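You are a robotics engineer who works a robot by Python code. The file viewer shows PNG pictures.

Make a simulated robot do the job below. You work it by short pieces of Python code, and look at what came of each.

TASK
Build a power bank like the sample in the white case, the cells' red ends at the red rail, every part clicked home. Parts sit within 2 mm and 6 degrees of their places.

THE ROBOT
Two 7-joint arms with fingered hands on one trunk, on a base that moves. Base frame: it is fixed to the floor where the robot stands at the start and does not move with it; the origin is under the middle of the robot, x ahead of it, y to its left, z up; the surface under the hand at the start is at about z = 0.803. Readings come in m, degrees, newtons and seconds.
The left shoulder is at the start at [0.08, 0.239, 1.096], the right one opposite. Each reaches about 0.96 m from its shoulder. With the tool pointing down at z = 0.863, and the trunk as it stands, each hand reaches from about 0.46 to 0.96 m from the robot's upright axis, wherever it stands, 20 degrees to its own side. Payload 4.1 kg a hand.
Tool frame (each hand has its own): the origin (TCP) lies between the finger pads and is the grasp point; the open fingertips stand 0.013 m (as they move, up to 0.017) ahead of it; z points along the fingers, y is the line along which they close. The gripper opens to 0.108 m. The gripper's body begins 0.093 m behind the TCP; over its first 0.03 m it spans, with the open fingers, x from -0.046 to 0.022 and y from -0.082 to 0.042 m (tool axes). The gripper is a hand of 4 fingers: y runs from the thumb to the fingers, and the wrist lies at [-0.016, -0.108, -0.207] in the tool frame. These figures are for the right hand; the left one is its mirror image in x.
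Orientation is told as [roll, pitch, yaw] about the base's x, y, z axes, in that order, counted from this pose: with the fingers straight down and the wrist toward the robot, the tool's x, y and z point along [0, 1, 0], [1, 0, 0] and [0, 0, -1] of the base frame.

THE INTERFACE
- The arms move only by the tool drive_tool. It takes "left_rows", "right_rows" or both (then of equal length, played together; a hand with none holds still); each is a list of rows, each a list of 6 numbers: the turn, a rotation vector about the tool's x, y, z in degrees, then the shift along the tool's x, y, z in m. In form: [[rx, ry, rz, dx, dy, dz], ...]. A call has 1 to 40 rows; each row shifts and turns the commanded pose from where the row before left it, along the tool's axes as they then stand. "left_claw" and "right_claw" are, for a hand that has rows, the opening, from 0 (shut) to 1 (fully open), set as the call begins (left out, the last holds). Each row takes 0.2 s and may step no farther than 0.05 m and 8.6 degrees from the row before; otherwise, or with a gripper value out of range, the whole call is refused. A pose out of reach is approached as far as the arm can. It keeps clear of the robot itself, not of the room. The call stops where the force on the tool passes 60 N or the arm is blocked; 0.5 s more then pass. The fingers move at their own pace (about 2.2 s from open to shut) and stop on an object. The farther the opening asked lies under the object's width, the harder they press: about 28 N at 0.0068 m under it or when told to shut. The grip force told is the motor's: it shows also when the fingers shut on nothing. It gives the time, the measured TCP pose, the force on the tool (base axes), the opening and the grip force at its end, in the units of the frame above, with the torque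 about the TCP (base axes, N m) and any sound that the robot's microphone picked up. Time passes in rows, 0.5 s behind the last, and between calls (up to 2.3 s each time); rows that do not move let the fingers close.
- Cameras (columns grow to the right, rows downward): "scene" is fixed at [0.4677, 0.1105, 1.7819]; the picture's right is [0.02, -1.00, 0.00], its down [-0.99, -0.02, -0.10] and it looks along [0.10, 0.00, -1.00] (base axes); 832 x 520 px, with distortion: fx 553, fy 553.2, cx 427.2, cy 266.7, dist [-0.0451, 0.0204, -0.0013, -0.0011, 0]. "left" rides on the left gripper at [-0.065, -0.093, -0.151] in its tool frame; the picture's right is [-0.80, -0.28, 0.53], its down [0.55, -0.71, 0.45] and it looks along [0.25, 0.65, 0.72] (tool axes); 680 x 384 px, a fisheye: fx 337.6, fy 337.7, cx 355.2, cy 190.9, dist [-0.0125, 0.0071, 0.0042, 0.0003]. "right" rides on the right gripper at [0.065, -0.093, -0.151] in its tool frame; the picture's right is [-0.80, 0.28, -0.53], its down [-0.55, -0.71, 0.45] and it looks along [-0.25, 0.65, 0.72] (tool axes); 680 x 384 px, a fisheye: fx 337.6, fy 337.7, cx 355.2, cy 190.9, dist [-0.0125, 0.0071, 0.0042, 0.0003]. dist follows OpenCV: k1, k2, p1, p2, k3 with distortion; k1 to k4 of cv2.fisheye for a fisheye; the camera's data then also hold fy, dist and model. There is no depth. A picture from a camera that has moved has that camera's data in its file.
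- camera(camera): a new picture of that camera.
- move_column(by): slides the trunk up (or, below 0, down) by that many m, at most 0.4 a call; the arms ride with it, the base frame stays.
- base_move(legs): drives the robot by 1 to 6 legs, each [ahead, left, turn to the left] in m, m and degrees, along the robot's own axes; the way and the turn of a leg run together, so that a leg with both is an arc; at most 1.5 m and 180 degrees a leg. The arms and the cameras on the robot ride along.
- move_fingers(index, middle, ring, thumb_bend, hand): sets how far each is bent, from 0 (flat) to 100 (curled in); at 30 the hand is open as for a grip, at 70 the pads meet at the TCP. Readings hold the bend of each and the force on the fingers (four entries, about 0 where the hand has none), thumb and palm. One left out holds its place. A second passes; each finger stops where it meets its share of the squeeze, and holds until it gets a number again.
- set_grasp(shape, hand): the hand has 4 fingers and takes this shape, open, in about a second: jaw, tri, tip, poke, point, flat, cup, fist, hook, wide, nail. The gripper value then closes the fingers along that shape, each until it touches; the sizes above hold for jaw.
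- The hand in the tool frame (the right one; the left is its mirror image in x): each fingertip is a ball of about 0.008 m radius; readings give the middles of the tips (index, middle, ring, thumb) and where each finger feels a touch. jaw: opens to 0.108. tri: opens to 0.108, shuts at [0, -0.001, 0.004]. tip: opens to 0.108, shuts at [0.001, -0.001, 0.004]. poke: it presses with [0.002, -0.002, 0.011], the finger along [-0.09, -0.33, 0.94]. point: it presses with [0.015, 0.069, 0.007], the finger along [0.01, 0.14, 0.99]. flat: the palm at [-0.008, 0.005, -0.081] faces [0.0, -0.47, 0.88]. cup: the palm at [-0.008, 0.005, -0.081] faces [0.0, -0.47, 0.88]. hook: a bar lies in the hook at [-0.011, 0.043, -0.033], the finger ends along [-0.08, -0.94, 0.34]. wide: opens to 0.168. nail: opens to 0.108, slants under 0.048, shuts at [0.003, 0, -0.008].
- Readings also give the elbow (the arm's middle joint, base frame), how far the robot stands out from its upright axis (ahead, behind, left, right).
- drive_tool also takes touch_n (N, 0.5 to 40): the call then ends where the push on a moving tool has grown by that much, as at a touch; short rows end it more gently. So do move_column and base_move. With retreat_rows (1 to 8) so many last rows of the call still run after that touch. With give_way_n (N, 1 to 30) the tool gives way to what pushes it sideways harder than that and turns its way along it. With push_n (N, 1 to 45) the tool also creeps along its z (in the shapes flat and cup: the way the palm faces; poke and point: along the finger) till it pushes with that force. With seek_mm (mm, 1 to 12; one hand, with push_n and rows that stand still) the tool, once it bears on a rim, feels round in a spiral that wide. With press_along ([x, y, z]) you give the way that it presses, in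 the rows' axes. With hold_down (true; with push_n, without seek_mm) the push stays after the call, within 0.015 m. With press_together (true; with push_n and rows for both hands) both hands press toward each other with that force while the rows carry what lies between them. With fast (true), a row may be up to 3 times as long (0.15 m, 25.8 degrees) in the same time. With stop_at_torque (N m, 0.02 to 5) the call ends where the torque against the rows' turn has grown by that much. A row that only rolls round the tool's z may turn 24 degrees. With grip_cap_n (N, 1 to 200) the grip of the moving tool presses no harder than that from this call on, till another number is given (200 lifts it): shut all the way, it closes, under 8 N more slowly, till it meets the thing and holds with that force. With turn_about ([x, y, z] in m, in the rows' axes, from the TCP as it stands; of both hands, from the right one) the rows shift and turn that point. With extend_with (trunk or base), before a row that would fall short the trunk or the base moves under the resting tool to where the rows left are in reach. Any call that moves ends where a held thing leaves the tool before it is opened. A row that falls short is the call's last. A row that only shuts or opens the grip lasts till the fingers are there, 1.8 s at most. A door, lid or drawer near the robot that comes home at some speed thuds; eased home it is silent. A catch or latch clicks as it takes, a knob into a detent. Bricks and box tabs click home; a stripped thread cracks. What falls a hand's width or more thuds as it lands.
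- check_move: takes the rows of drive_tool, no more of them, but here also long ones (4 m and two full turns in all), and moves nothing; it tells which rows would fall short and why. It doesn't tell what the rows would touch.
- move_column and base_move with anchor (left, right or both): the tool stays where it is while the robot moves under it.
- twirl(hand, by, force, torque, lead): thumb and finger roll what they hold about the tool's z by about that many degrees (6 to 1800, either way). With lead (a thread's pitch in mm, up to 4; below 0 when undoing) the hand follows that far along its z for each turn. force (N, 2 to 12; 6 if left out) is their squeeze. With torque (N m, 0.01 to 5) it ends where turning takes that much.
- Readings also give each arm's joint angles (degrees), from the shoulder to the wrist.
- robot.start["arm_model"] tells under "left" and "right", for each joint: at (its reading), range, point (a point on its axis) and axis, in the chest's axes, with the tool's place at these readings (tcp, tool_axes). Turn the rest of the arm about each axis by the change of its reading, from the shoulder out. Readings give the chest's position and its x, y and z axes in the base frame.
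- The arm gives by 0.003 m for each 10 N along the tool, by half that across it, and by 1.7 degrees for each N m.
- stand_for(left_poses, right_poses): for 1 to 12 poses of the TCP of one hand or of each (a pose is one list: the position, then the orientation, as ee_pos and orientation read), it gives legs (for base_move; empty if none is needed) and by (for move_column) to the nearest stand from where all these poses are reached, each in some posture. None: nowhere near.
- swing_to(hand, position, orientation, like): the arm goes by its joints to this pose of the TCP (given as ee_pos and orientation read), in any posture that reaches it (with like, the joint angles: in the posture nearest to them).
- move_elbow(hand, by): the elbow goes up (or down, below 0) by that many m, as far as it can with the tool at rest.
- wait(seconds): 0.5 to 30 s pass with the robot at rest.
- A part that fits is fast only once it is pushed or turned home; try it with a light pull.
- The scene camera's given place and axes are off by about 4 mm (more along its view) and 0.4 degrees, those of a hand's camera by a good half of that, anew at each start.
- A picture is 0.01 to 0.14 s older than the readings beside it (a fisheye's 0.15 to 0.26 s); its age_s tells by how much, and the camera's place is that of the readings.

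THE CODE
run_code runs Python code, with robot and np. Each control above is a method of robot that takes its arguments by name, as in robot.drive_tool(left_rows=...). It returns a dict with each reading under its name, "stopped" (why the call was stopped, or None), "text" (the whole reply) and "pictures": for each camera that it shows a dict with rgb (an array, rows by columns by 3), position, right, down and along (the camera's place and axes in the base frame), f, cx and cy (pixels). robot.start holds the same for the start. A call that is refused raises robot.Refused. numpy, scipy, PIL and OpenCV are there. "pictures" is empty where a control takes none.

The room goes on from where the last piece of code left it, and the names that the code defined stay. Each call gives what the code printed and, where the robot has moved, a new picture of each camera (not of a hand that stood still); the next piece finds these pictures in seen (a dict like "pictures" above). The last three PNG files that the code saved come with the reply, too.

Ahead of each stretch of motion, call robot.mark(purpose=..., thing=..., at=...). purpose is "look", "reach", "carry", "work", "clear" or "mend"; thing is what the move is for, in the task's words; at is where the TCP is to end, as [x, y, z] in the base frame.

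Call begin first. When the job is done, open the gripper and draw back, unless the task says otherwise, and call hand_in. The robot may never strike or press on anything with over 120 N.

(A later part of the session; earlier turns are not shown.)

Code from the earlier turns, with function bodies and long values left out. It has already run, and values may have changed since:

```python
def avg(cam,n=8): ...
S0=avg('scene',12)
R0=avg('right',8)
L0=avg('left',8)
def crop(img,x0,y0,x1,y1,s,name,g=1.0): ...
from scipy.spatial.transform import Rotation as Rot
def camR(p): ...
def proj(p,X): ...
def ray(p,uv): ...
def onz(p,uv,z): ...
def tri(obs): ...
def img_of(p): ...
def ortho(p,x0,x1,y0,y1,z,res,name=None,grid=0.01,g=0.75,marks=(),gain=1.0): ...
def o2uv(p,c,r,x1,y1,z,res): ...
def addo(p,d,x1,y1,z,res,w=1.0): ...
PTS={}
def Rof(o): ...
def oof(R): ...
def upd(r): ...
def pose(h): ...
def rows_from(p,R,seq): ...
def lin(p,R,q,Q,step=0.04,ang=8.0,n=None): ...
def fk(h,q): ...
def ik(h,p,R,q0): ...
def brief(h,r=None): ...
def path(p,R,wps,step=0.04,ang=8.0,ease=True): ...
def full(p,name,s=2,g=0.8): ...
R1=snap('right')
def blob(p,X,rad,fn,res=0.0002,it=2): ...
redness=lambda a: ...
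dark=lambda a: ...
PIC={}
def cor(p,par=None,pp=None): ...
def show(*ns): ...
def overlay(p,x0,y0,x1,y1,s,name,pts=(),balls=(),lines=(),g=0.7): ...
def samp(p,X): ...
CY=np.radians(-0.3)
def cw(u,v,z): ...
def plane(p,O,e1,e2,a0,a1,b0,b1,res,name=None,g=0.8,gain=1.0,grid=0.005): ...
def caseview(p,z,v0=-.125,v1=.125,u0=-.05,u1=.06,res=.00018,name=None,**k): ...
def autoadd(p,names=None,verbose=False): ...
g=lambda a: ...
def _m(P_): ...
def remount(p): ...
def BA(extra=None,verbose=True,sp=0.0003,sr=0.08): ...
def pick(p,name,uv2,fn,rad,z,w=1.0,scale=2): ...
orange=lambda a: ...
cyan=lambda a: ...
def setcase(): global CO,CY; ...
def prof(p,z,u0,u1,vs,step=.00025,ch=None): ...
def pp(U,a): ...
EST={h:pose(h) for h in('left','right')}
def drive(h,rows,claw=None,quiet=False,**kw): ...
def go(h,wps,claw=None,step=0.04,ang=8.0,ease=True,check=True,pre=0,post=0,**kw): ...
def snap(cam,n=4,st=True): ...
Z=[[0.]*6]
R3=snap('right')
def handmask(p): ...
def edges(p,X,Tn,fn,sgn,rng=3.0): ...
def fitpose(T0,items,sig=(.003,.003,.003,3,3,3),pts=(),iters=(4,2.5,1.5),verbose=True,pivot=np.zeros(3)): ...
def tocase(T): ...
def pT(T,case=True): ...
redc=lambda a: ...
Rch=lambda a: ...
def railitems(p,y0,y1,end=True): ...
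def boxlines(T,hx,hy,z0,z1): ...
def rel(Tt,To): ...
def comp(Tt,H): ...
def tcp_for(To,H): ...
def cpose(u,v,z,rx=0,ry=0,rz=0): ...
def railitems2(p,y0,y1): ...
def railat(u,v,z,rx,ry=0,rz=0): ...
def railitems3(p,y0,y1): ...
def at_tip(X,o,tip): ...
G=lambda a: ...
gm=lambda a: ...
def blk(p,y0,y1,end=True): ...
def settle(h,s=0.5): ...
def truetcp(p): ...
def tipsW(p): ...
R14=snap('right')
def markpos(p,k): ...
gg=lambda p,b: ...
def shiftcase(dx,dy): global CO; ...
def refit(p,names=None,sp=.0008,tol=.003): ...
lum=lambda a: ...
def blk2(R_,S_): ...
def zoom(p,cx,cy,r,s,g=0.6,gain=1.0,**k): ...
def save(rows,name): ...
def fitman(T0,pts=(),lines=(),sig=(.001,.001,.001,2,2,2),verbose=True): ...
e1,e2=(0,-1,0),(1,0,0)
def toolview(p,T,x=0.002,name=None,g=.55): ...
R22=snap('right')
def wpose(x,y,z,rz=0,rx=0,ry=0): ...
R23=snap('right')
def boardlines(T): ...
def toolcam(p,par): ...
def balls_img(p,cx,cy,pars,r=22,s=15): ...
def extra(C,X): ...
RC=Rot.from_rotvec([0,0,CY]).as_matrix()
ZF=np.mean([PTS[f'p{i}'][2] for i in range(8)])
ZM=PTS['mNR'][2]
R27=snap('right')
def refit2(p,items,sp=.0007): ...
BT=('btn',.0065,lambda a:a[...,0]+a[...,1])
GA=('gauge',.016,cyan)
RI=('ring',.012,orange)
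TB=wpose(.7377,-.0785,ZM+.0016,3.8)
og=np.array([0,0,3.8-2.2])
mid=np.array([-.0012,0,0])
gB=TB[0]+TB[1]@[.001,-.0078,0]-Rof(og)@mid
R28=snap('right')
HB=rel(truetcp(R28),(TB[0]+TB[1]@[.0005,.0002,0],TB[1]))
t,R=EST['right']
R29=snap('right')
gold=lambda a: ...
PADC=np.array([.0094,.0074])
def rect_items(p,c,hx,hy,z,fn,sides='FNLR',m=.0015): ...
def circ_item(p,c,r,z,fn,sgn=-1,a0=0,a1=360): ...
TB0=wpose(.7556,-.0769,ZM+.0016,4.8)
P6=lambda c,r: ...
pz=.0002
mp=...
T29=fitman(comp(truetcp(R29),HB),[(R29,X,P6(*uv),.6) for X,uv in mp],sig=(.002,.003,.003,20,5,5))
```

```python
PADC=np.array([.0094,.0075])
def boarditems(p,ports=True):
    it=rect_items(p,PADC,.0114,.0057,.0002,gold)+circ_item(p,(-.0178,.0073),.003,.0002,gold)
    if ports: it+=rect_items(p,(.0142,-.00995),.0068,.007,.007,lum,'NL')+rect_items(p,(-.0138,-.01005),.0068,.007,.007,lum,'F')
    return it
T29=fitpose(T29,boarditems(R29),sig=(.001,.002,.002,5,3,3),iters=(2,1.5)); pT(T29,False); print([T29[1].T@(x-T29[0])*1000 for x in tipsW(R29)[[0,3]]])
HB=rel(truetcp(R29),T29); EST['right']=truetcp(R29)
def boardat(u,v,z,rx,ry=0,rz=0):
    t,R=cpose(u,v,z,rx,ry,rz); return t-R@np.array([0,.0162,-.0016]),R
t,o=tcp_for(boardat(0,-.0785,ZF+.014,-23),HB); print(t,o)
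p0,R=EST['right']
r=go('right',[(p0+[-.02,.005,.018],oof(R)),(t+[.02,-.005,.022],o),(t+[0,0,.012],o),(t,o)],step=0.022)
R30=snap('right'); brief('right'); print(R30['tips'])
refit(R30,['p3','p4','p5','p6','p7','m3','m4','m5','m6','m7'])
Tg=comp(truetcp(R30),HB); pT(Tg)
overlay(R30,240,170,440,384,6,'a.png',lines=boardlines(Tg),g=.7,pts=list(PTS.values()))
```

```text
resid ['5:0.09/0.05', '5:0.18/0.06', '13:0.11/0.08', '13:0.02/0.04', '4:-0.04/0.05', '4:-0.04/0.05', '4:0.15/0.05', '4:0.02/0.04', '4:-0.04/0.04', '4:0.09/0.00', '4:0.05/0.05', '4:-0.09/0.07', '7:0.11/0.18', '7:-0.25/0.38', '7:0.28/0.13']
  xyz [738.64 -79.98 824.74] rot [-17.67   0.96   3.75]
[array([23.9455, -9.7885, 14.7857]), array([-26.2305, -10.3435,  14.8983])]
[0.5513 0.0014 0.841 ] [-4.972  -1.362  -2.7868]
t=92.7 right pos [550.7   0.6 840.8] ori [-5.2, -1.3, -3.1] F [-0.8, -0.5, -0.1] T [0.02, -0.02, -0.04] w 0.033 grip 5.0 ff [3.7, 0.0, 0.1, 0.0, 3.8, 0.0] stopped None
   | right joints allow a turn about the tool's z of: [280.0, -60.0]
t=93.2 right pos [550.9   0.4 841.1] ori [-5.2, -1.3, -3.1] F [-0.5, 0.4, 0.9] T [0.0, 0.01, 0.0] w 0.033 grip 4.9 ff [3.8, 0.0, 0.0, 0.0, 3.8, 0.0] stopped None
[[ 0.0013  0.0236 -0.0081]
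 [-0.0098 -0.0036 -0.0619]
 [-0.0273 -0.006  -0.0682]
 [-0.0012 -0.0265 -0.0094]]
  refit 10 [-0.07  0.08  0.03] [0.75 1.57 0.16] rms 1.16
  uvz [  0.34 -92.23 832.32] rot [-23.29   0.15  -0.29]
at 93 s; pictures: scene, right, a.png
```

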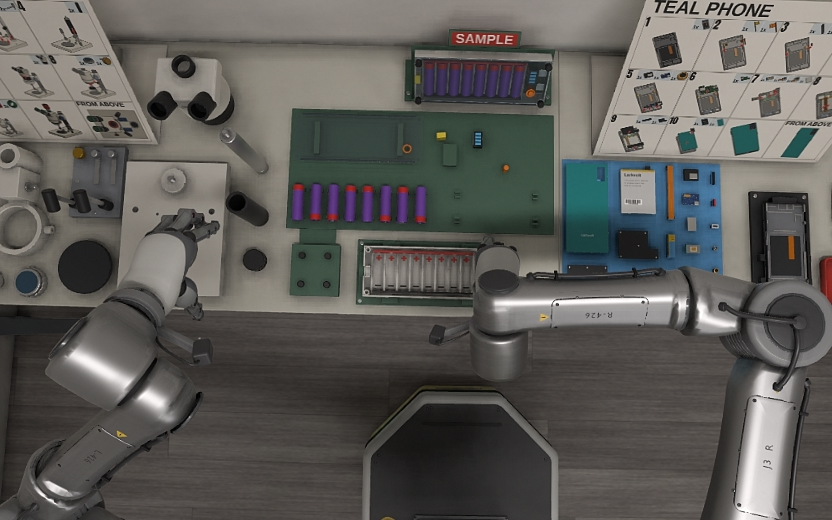

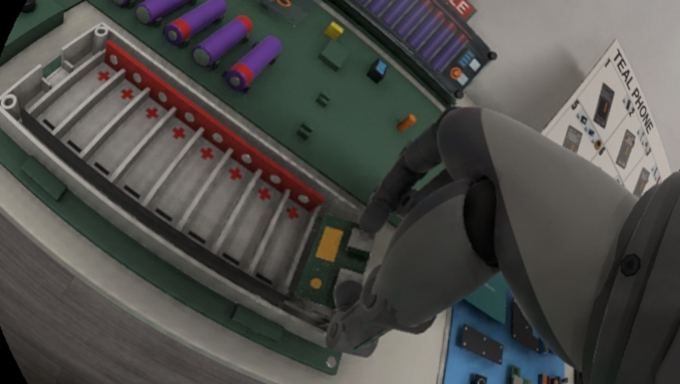

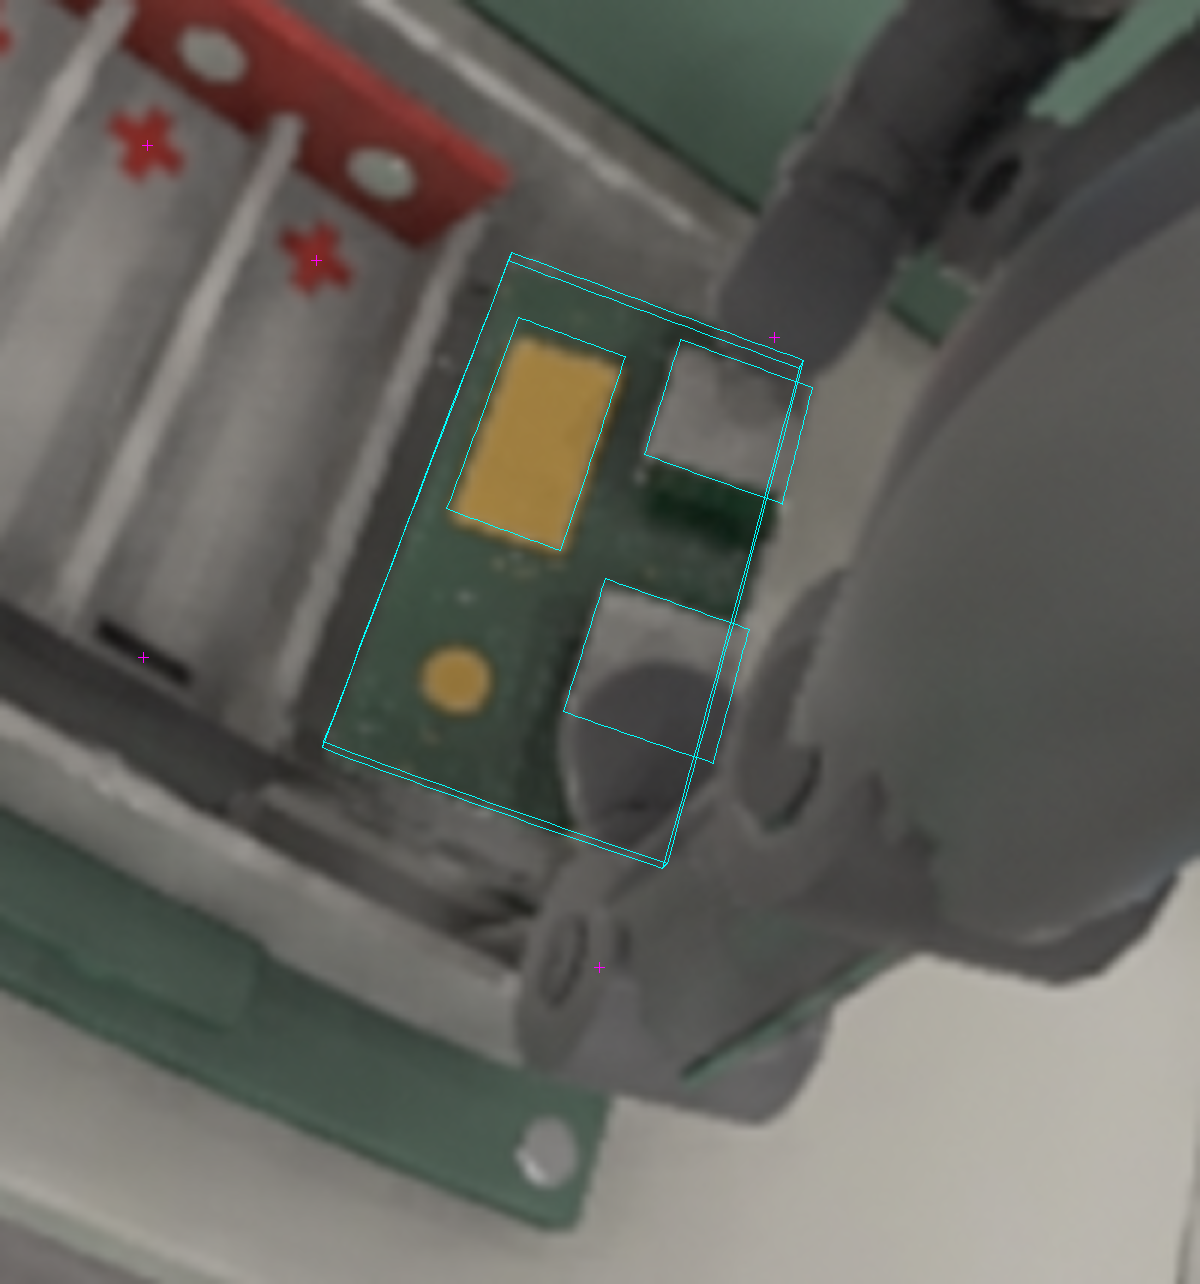

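```python
PIC.pop(id(R30)); PL=[f'p{i}' for i in range(8)]
refit(R30,PL+['hFL','hNL'])
Tg=comp(truetcp(R30),HB); piv=np.array([0,-.009,.004])
Tg=(Tg[0]+Tg[1]@piv-Tg[1]@Rot.from_euler('x',-5,degrees=True).as_matrix()@piv,Tg[1]@Rot.from_euler('x',-5,degrees=True).as_matrix())
T30=fitpose(Tg,boarditems(R30),sig=(.0005,.001,.001,5,2,2),iters=(3,2,1.5),pivot=piv); pT(T30); print([T30[1].T@(x-T30[0])*1000 for x in tipsW(R30)[[0,3]]])
for c in ((.0288,.0162,-.0016),(-.0288,.0162,-.0016),(0,-.0166,.007)): print(tocase((T30[0]+T30[1]@c,RC))[0]*1000)
print([tocase((x,RC))[0]*1000 for x in tipsW(R30)[[0,3]]])
ribs=[(cw(s*.0293,-.079,ZF+.0045),cw(s*.0293,-.112,ZF+.0045)) for s in(-1,1)]
overlay(R30,240,170,440,384,6,'a.png',lines=boardlines(T30)+ribs,g=.7,pts=list(PTS.values()))
```

```text
refit 9 [ 0.   -0.    0.05] [0.18 1.48 0.59] rms 0.07
  resid ['5:0.26/0.07', '5:0.25/0.08', '13:0.08/0.12', '13:0.07/0.10', '4:-0.00/0.00', '4:-0.00/0.00', '4:0.18/0.04', '4:0.11/0.07', '4:-0.02/0.04', '4:0.10/0.07', '4:0.12/0.08', '4:-0.00/0.00', '7:0.30/0.06', '7:-0.02/0.20', '7:0.45/0.19']
  uvz [ -0.06 -93.28 831.67] rot [-29.07  -0.36  -0.21]
[array([ 23.9212, -10.8707,  14.9575]), array([-26.2515, -11.5719,  15.3645])]
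[ 28.8448 -79.9993 822.578 ]
[-28.7537 -79.7906 822.2157]
[  -0.1907 -104.3834  845.8502]
[array([ 23.7358, -95.596 , 850.1718]), array([-26.4414, -95.8293, 850.5527])]
at 93 s; pictures: a.png
```

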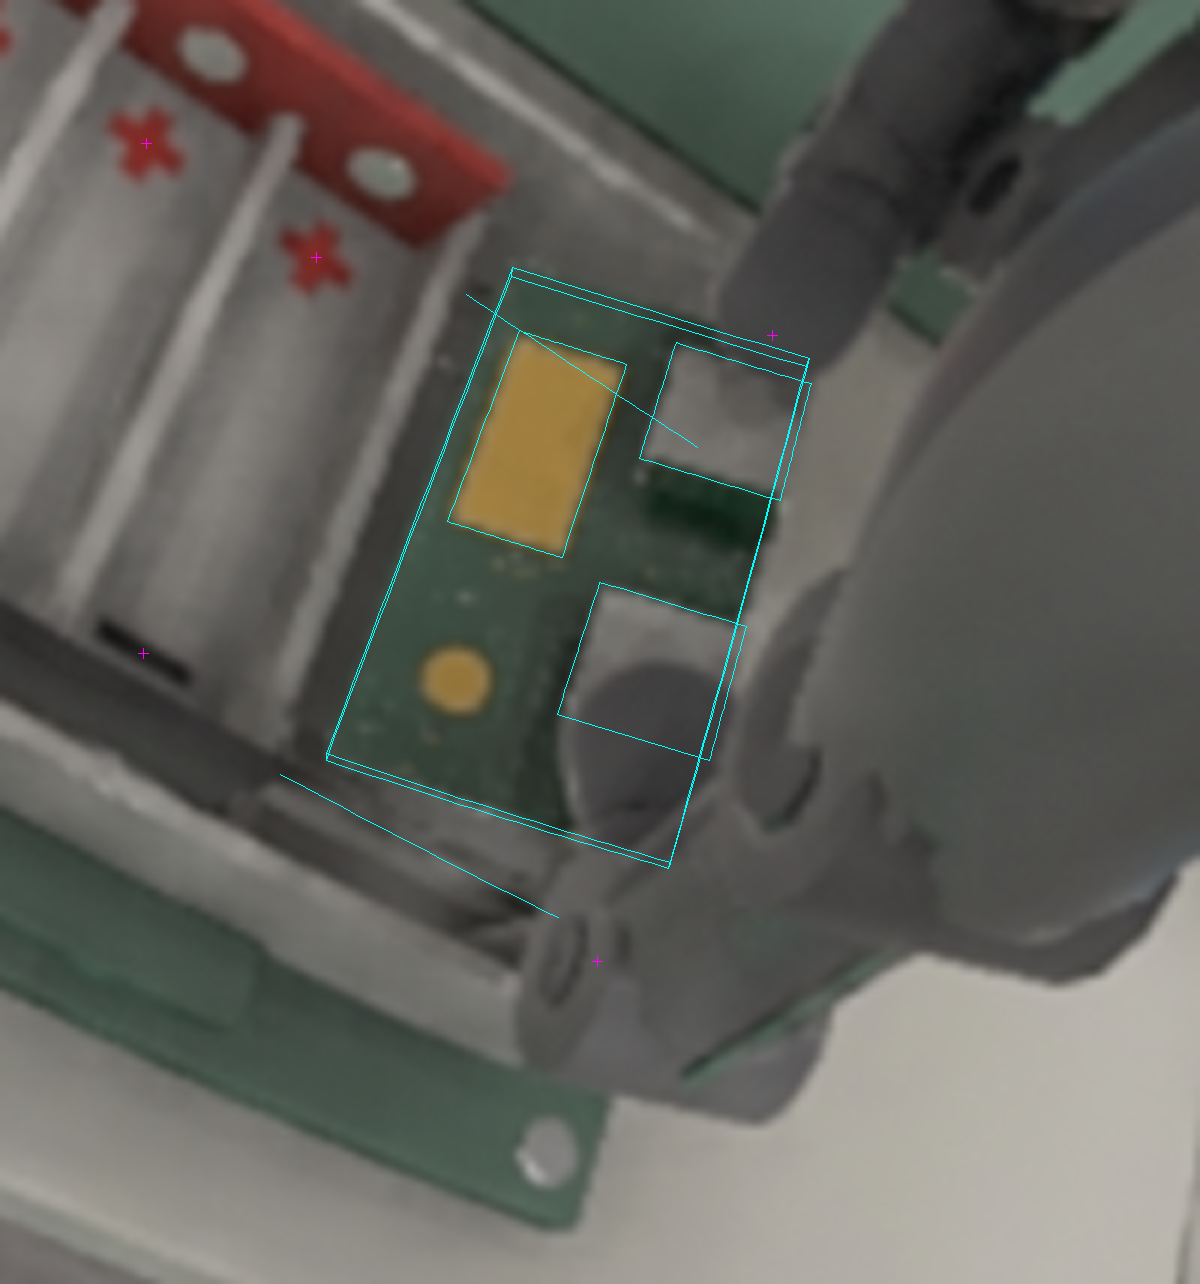

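```python
EST['right']=truetcp(R30); t,R=EST['right']; o=oof(R)+[0,0,.2]
t1=t+RC@[.0013,.0004,-.004]
r=go('right',[(t1,o)],step=0.004,ease=False)
r=go('right',[(t1-[0,0,.011],o)],step=0.0015,ease=False,touch_n=2.5)
R31=snap('right'); brief('right'); refit(R31,PL+['hFL','hNL'])
Tg=comp(truetcp(R31),rel(truetcp(R30),T30))
T31=fitpose(Tg,boarditems(R31),sig=(.0005,.001,.001,8,2,2),iters=(5,3,2,1.5),pivot=piv); pT(T31); print([T31[1].T@(x-T31[0])*1000 for x in tipsW(R31)[[0,3]]])
for c in ((.0288,.0162,-.0016),(-.0288,.0162,-.0016),(0,-.0166,.007)): print(tocase((T31[0]+T31[1]@c,RC))[0]*1000)
print([tocase((x,RC))[0]*1000 for x in tipsW(R31)[[0,3]]])
overlay(R31,270,180,420,350,8,'a.png',g=.7)
```

```text
t=94.0 right pos [552.5   1.  837.9] ori [-5.2, -1.3, -3.1] F [0.7, -0.4, -0.5] T [0.0, -0.02, 0.01] w 0.033 grip 5.2 ff [3.7, 0.1, 0.0, 0.0, 3.8, 0.0] stopped None
   | right joints allow a turn about the tool's z of: [280.0, -60.0]
t=96.4 right pos [551.5   0.9 828.3] ori [-5.2, -1.3, -3.1] F [0.3, -0.8, 0.2] T [-0.01, -0.02, 0.0] w 0.0334 grip 5.5 ff [4.6, 0.1, 0.1, 0.0, 4.2, 0.1] stopped stopped in row 8 (right hand): the force on the tool changed by as much as was asked; the commanded pose now lies on the row's line, as far along as the tool got
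   | right joints allow a turn about the tool's z of: [280.0, -60.0]
   | stopped in row 8 (right hand): the force on the tool changed by as much as was asked; the commanded pose now lies on the row's line, as far along as the tool got
t=96.9 right pos [551.5   1.4 828.7] ori [-5.2, -1.4, -2.5] F [0.3, -1.4, 0.0] T [-0.05, -0.06, 0.0] w 0.0334 grip 4.9 ff [4.3, 0.1, 0.0, 0.1, 4.0, 0.0] stopped None
  refit 9 [ 0.02  0.01 -0.53] [ 1.11 -0.16 -1.28] rms 0.06
  resid ['5:0.24/0.05', '5:0.39/0.07', '13:0.02/0.11', '13:-0.06/0.09', '4:-0.27/0.04', '4:-0.07/0.08', '4:0.13/0.04', '4:-0.05/0.11', '4:-0.30/0.07', '4:-0.00/0.12', '4:0.13/0.04', '4:-0.07/0.08', '7:0.31/0.16', '7:-0.27/0.56', '7:0.45/0.11']
  uvz [  1.62 -92.84 818.56] rot [-18.89  -2.92   0.25]
[array([23.5793, -8.8747, 14.5132]), array([-25.1063,  -8.2844,  16.0963])]
[ 30.6669 -77.9001 813.2789]
[-26.8578 -78.1503 810.3444]
[   1.0718 -106.2769  830.5453]
[array([ 24.3432, -96.4336, 836.3473]), array([-24.3499, -95.5742, 835.1719])]
at 97 s; pictures: scene, right, a.png
```

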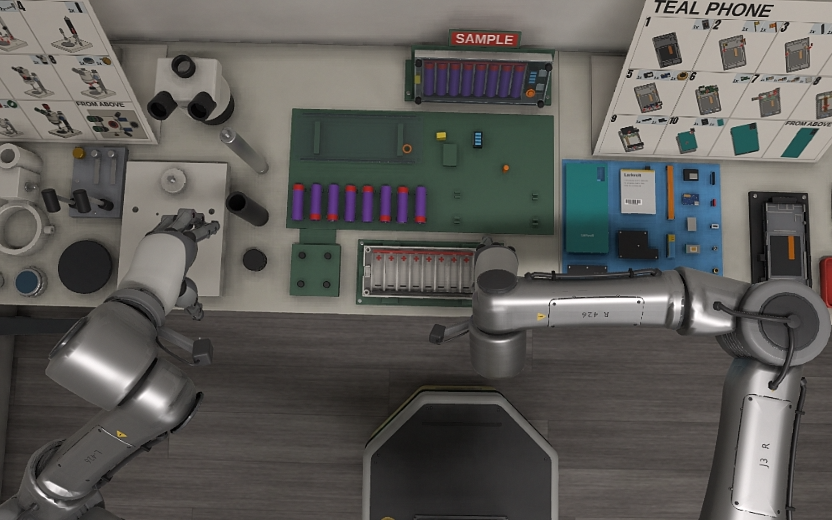

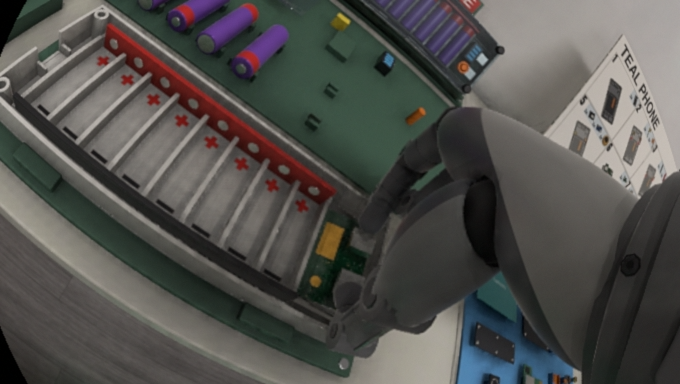

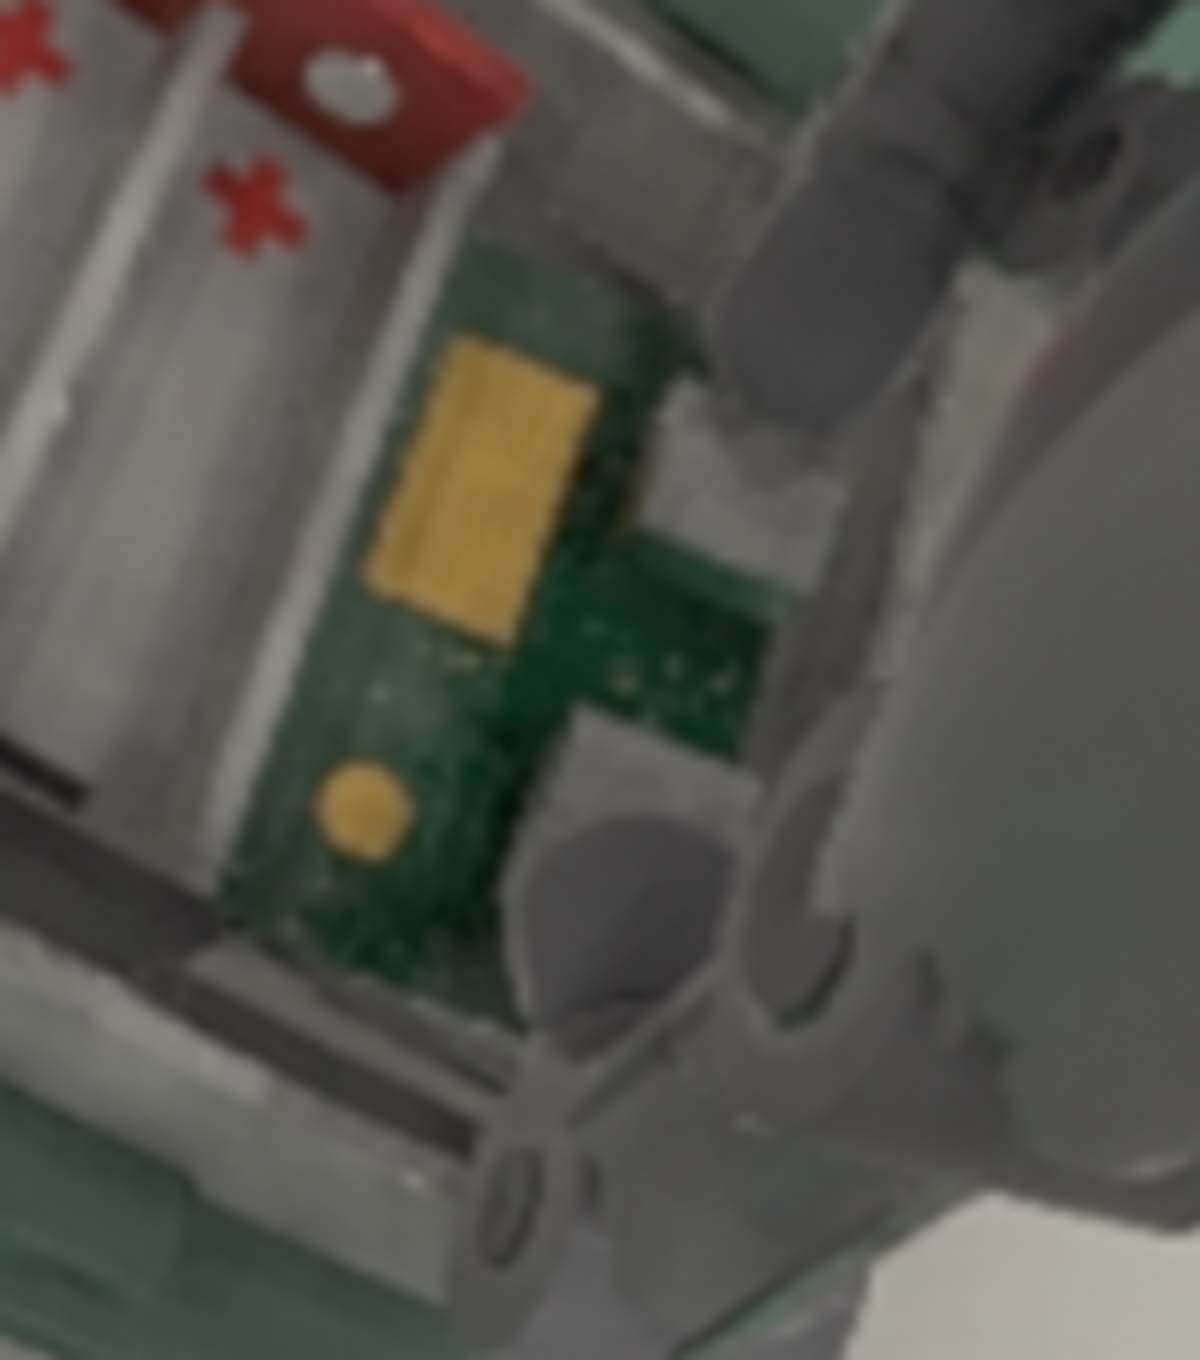

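```python
EST['right']=truetcp(R31); t,R=EST['right']; o=oof(R)
r=go('right',[(t+RC@[-.0009,-.0012,0],o)],step=0.001,ease=False,post=1)
r=drive('right',Z*2,claw=0.43)
R32=snap('right'); brief('right'); refit(R32,PL+['hFL','hNL'])
Ts=cpose(0,-.0947,ZF+.0036)
overlay(R32,270,180,420,350,8,'a.png',g=.7,lines=boardlines(Ts))
```

```text
t=97.6 right pos [551.5   0.7 826.8] ori [-5.2, -1.2, -2.5] F [-0.5, 0.0, 0.1] T [0.02, -0.02, 0.02] w 0.0333 grip 5.2 ff [4.8, 0.0, 0.0, 0.1, 3.8, 0.0] stopped None
   | right joints allow a turn about the tool's z of: [280.0, -60.0]
t=99.0 right pos [551.6   0.5 826.9] ori [-5.3, -1.2, -2.5] F [0.6, -0.5, 0.8] T [0.01, -0.01, 0.0] w 0.0471 grip 0.1 ff [0.0, 0.0, 0.1, 0.0, 0.3, 0.0] stopped None
   | right joints allow a turn about the tool's z of: [280.0, -60.0]
t=99.5 right pos [551.6   0.6 826.9] ori [-5.3, -1.2, -2.5] F [0.5, 0.3, 0.0] T [0.02, -0.01, 0.01] w 0.0471 grip 0.0 ff [0.0, 0.0, 0.1, 0.0, 0.4, 0.1] stopped None
  refit 8 [ 0.04 -0.01 -0.05] [ 0.87 -0.16  0.33] rms 0.04
at 100 s; pictures: scene, right, a.png
```

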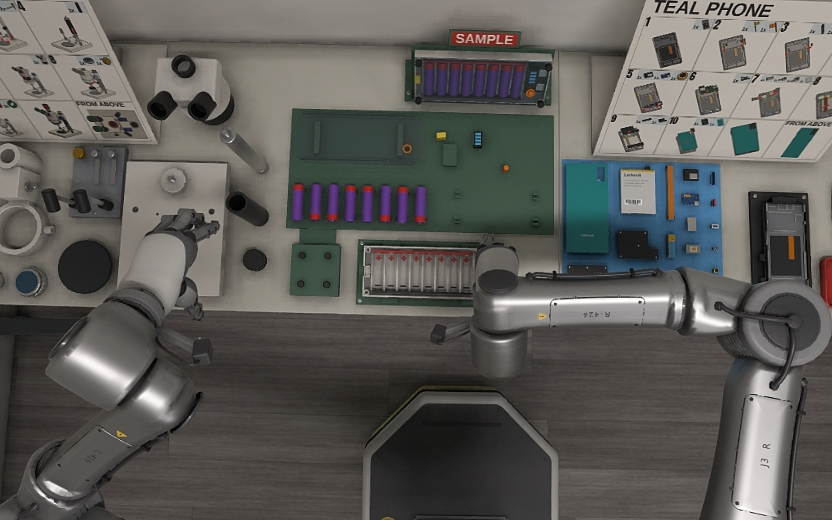

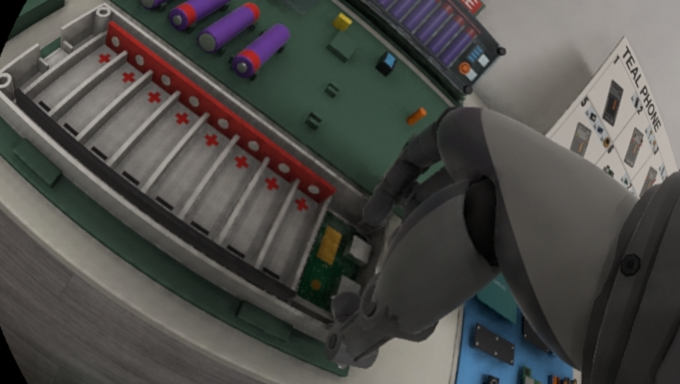

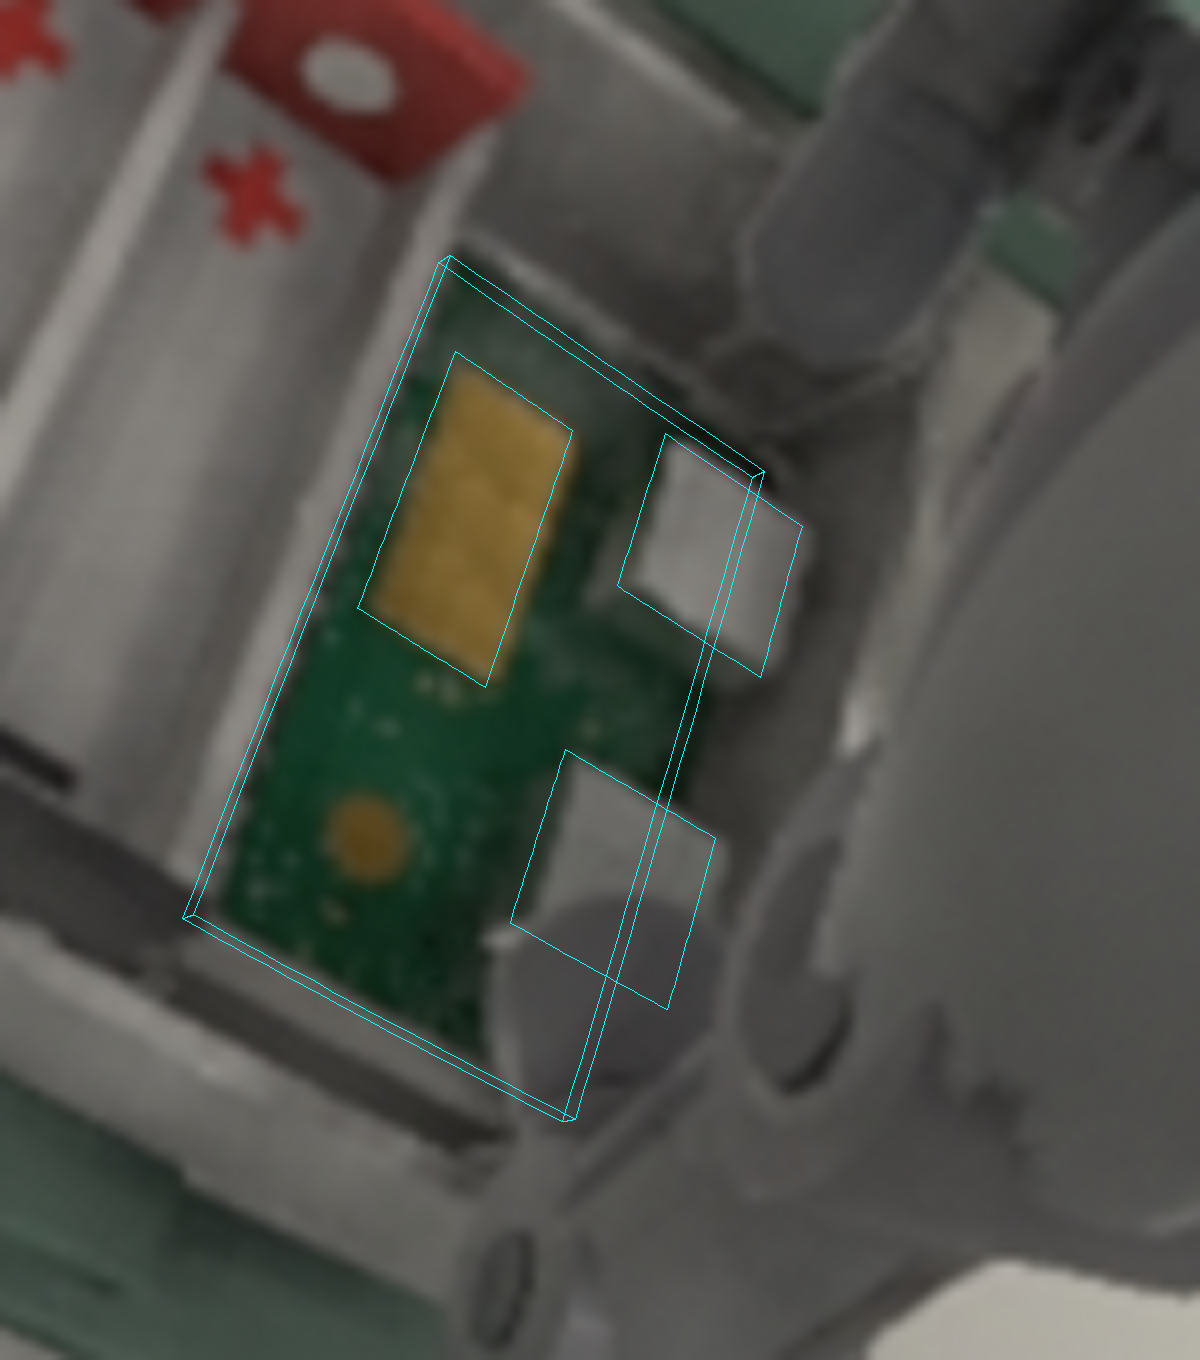

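```python
T32=fitpose(Ts,boarditems(R32),sig=(.0004,.002,.0015,2,2,1),iters=(3,2,1.5)); pT(T32)
EST['right']=truetcp(R32); t,R=EST['right']
NAIL=np.array([.0029,-.0002,0.]); oP=(-5,-1,np.degrees(CY)-1)
tp=at_tip(cw(.0100,-.1012,.828),oP,NAIL)
robot.mark(purpose='work',thing='board',at=[float(a) for a in tp-[0,0,.008]])
r=go('right',[(t+[0,0,.003],oof(R)),(tp+[0,0,.002],oP)],step=0.004,claw=0,grip_cap_n=15,post=2)
r=go('right',[(tp-[0,0,.014],oP)],step=0.0015,ease=False,touch_n=10)
R33=snap('right'); brief('right'); refit(R33,PL+['hFL','hNL']); print([tocase((x,RC))[0]*1000 for x in tipsW(R33)[[0,3]]])
overlay(R33,250,180,420,350,7,'a.png',g=.7,lines=boardlines(Ts))
```

```text
resid ['5:0.13/0.05', '5:0.07/0.10', '13:0.11/0.13', '13:-0.01/0.06', '4:0.22/0.08', '4:0.12/0.08', '4:0.03/0.04', '4:0.13/0.04', '4:0.26/0.05', '4:0.21/0.07', '4:0.10/0.00', '4:0.02/0.04', '7:0.38/0.26', '7:-0.20/0.27', '7:0.31/0.08']
  uvz [  0.25 -95.69 813.89] rot [0.13 0.37 0.05]
t=101.6 right pos [560.8  -6.8 830. ] ori [-5.1, -1.1, -2.0] F [0.6, -0.3, -0.7] T [0.03, 0.0, -0.02] w 0.0 grip 11.3 ff [0.1, 0.0, 0.0, 0.0, 0.0, 0.1] stopped None
   | right joints allow a turn about the tool's z of: [280.0, -60.0]
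t=104.3 right pos [561.8  -5.6 818.5] ori [-4.9, -1.3, -2.0] F [0.3, 0.1, 9.2] T [0.06, 0.03, -0.04] w 0.0 grip 14.9 ff [0.1, 0.1, 0.0, 0.0, 0.0, 0.0] stopped None
   | right joints allow a turn about the tool's z of: [280.0, -60.0]
   | heard: snap
t=104.8 right pos [561.8  -5.6 818.4] ori [-4.9, -1.3, -2.0] F [-0.4, -0.8, 8.0] T [0.07, -0.03, 0.0] w 0.0 grip 14.6 ff [0.0, 0.1, 0.0, 0.0, 0.0, 0.0] stopped None
  refit 8 [ 0.08 -0.   -0.07] [-0.18  0.45  0.79] rms 0.07
[array([ 13.5136, -99.1372, 826.9969]), array([   4.2425, -100.3604,  828.5166])]
at 105 s; pictures: scene, right, a.png
```

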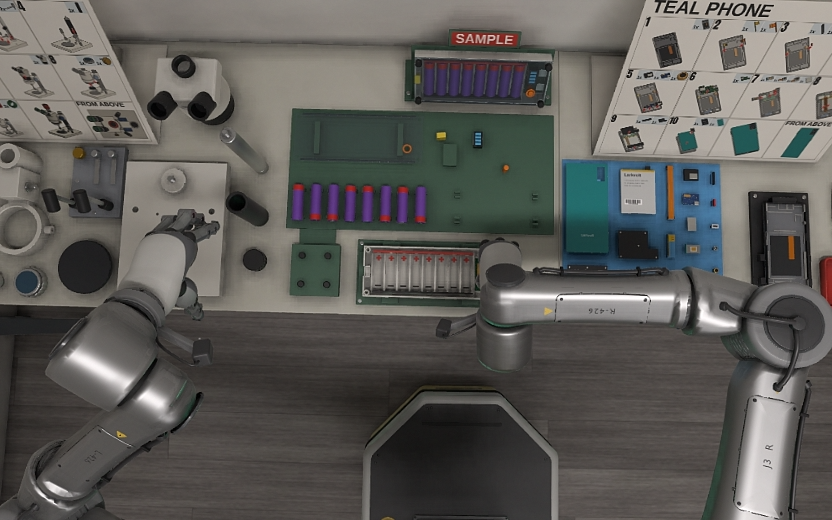

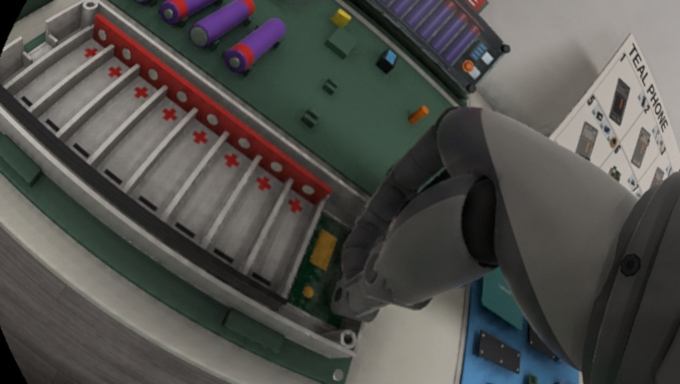

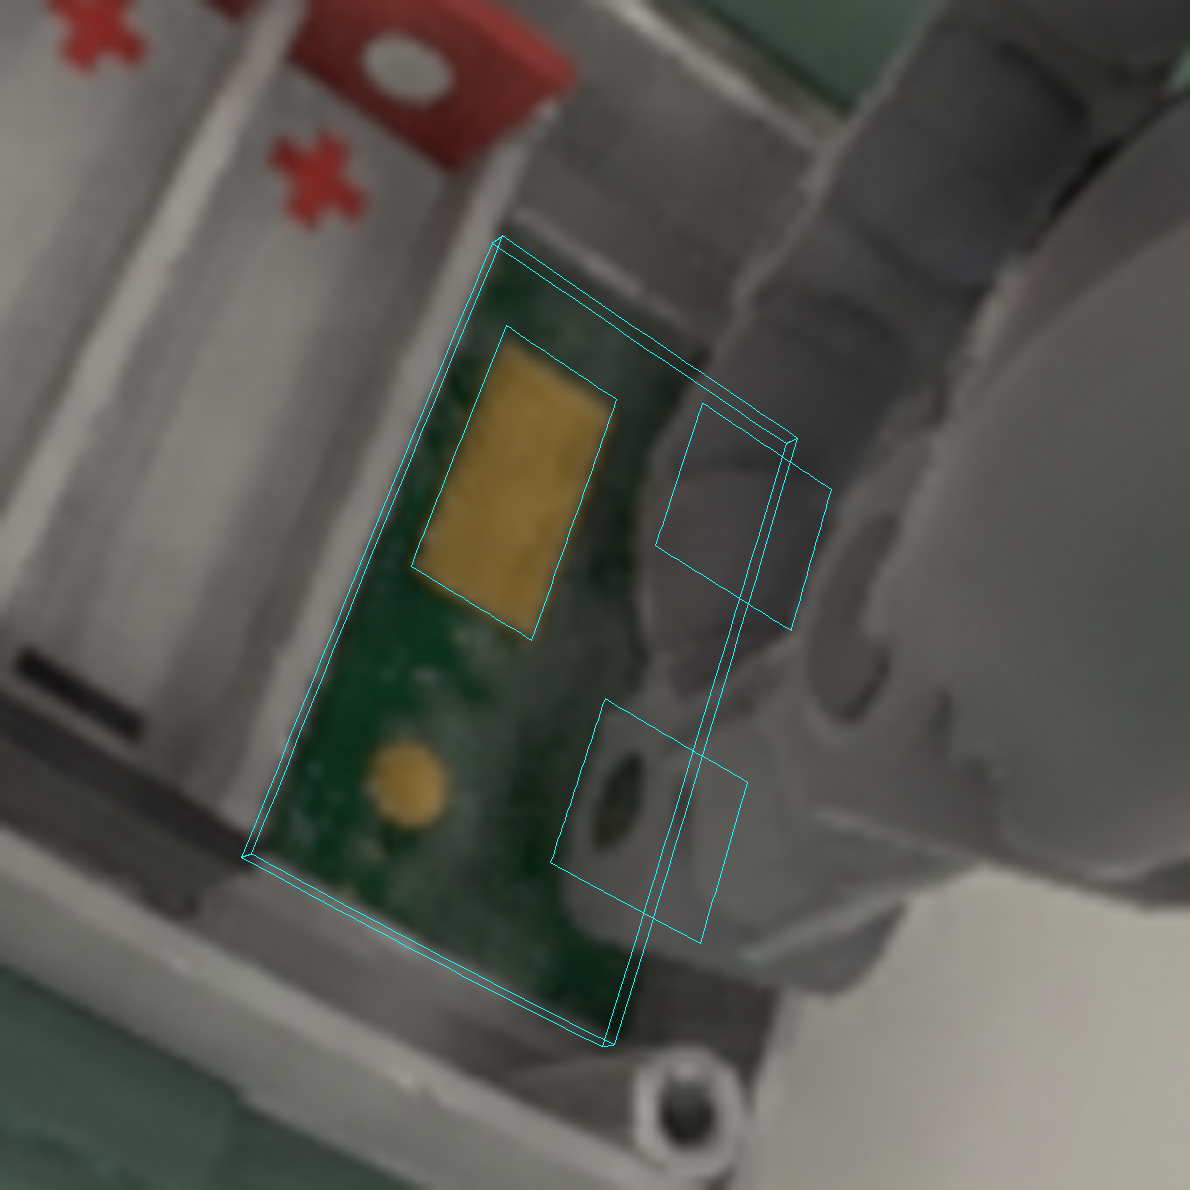

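```python
Tbd=fitpose(Ts,boarditems(R33,False),sig=(.0005,.002,.0005,.3,.3,1),iters=(3,2,1.5)); pT(Tbd)
save([[plane(P_,(0,0,.8174),e1,e2,-.035,.003,.772,.815,.00009,g=.55,grid=.002) for P_ in (R22,R27,R28)],[plane(P_,(0,0,.8184),e1,e2,-.102,-.064,.778,.815,.00009,g=.7,grid=.002) for P_ in (R22,R27,R28)]],'a.png')
save([[zoom(R28,254,94,30,11),zoom(R28,182,38,30,11)],[zoom(R23,258,99,30,11),zoom(R14,250,80,30,11)]],'b.png')
```

```text
resid ['5:0.31/0.06', '5:0.17/0.25', '13:0.13/0.13', '13:0.11/0.09', '4:0.06/0.05', '4:0.03/0.04', '4:0.05/0.05', '4:0.05/0.05', '4:0.10/0.00', '4:0.07/0.04', '4:0.05/0.05', '4:-0.02/0.04']
  uvz [  0.04 -95.34 813.18] rot [ 0.03  0.19 -0.06]
at 105 s; pictures: a.png, b.png
```

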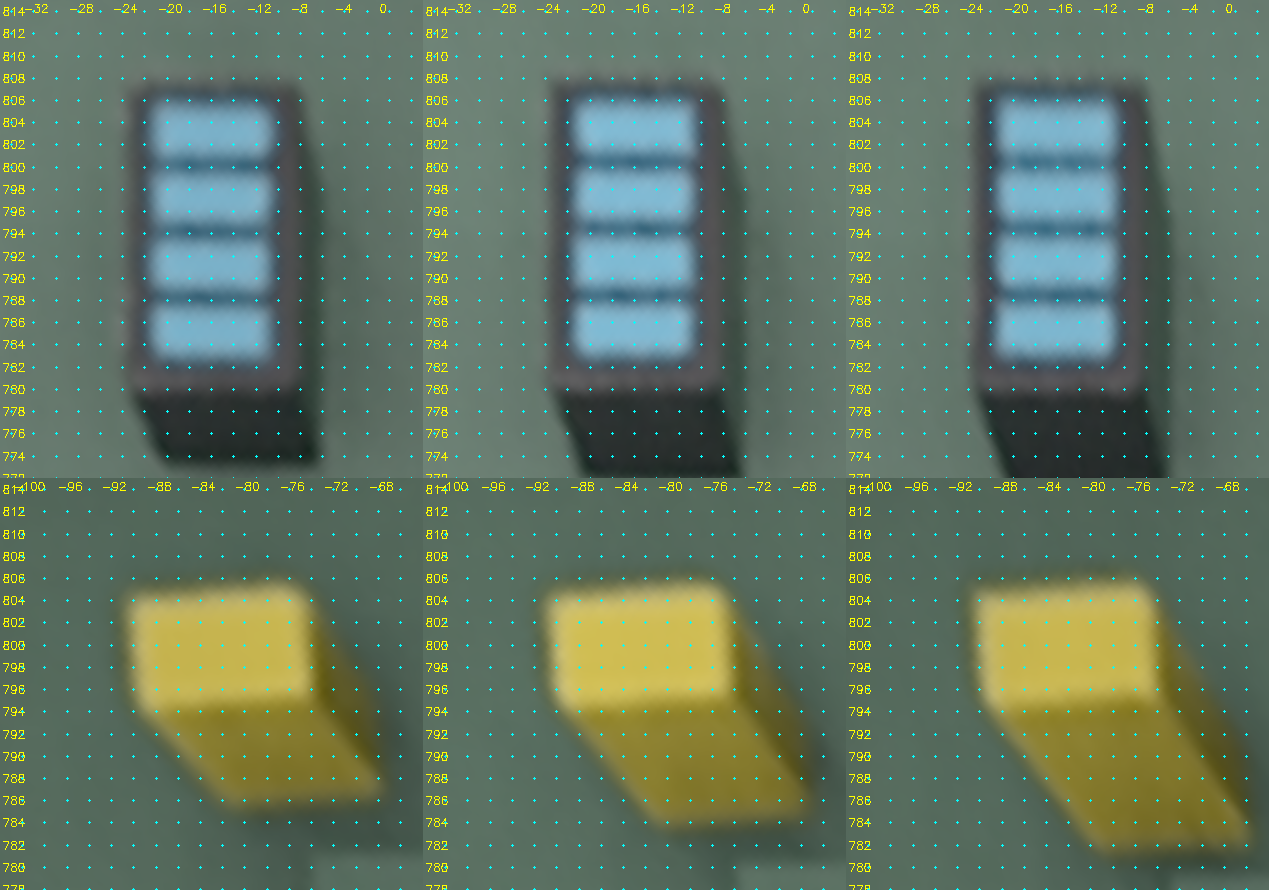

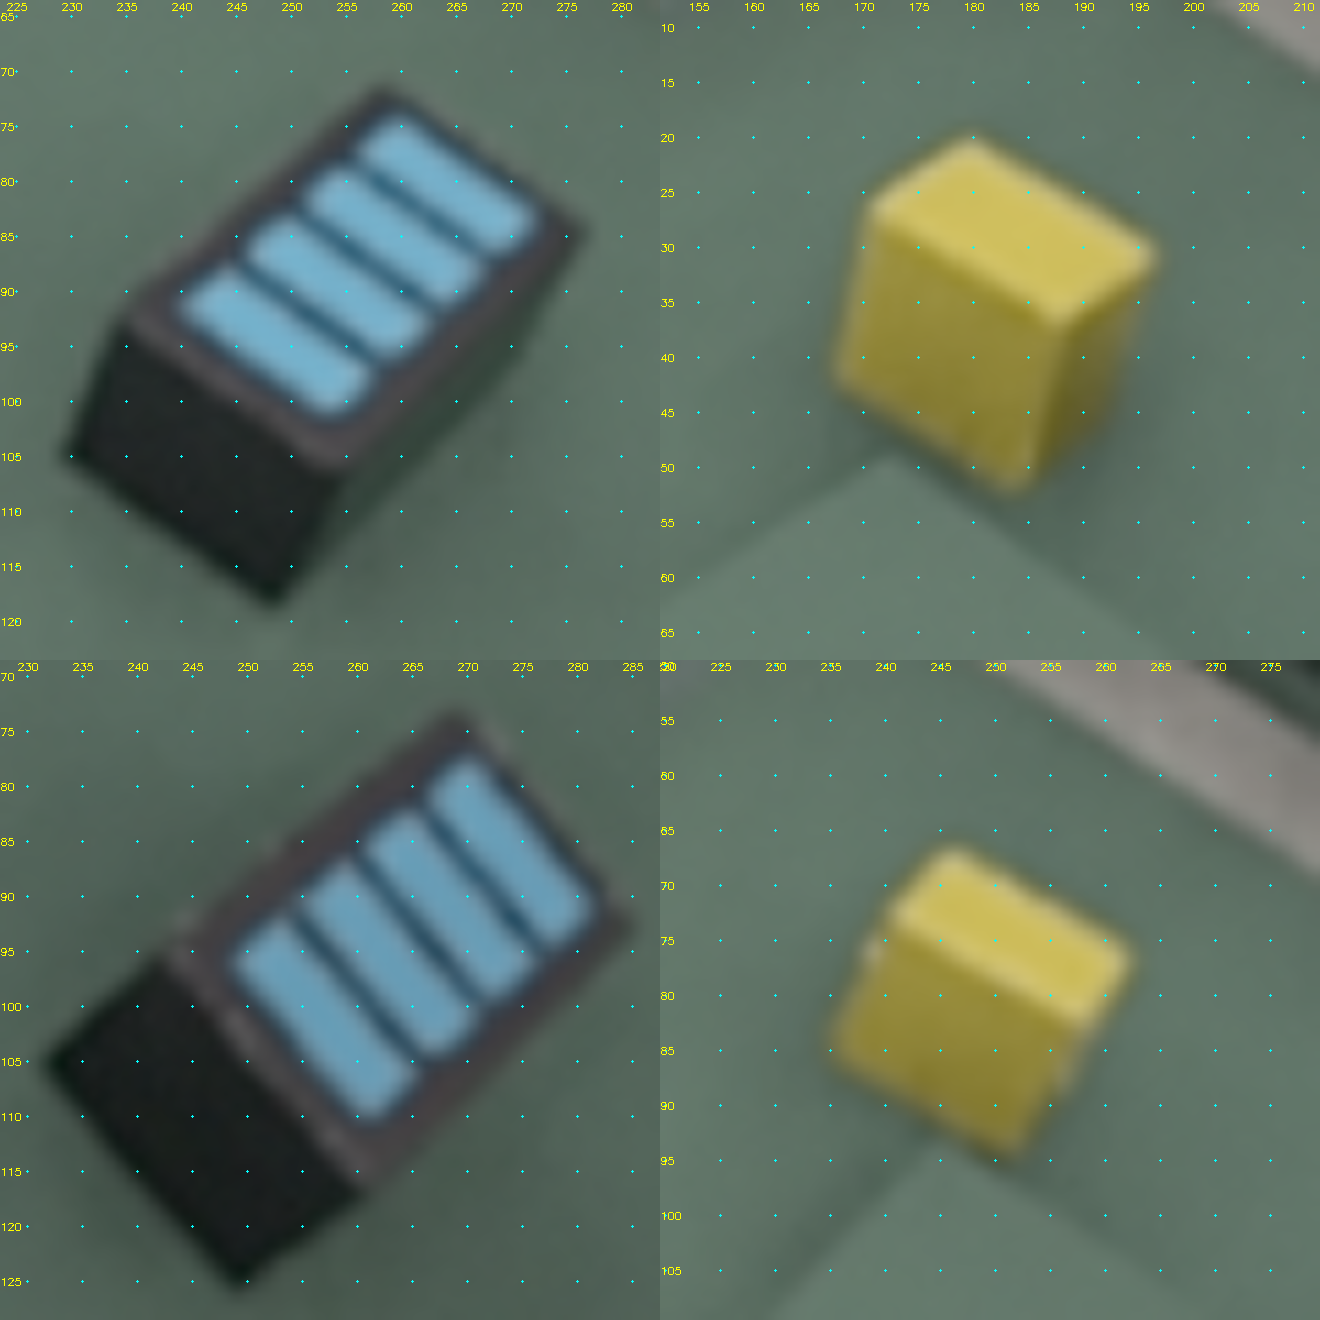

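```python
def T_(*obs):
    X,e=tri([(cor(p),np.array(uv,float)) for p,uv in obs]); print((X*1000).round(1),e); return X
print('sample pins')
sNL=T_((R22,(191.2,16.3)),(R1,(321.5,15.5)),(R0,(186.8,66.6)),(S0,(417.8,100.2)))
sFR=T_((R28,(489.7,49)),(R3,(515.2,54.3)),(R1,(491,79.5)),(R0,(314,101.6)),(S0,(548.2,66.5)))
sNR=T_((R0,(288.7,137)),(S0,(540.3,103.5)))
sFL=T_((R0,(209.7,29.3)),(S0,(418.2,62.4)))
print('sample ring'); sr=T_((R28,(423.3,85.5)),(R22,(389,142.7)),(R3,(468,78.7)),(R0,(285,120.7)),(S0,(529.9,92.8)))
print('black tube top, pillar top')
tube=T_((L0,(383.5,187)),(S0,(237,202))); pil=T_((L0,(326,99)),(S0,(226,134)))
print(onz(cor(S0),(259,217),.803),onz(cor(S0),(261,168),.803),onz(cor(S0),(254,259),.81))
save([[zoom(L0,390,170,80,4),zoom(S0,230,170,80,4)]],'a.png')
```

```text
sample pins
[855.9 123.8 836.1] [array([-0.1, -0.2]), array([-0.4, -0. ]), array([ 0.1, -0. ]), array([ 0.2, -0. ])]
[892.4 -93.7 899. ] [array([0.6, 0.3]), array([-0.4,  0.1]), array([-0.4, -0.1]), array([ 0.6, -0.5]), array([-0.1,  0.6])]
[853.9 -93.1 837. ] [array([0.1, 0. ]), array([-0.1,  0. ])]
[896.5 123.7 897.4] [array([ 0.1, -0. ]), array([-0.,  0.])]
sample ring
[867.7 -72.4 849.5] [array([ 0.1, -0.5]), array([ 0.1, -0.7]), array([-0.2,  0.9]), array([ 0. , -0.1]), array([0. , 0.2])]
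black tube top, pillar top
[650.8 407.5 916.5] [array([ 0.1, -0. ]), array([-0., -0.])]
[739.7 406.3 981.7] [array([-0.3,  0.1]), array([0.2, 0. ])]
[0.6479 0.4058 0.803 ] [0.7377 0.4064 0.803 ] [0.5713 0.4092 0.81  ]
at 105 s; pictures: a.png
```

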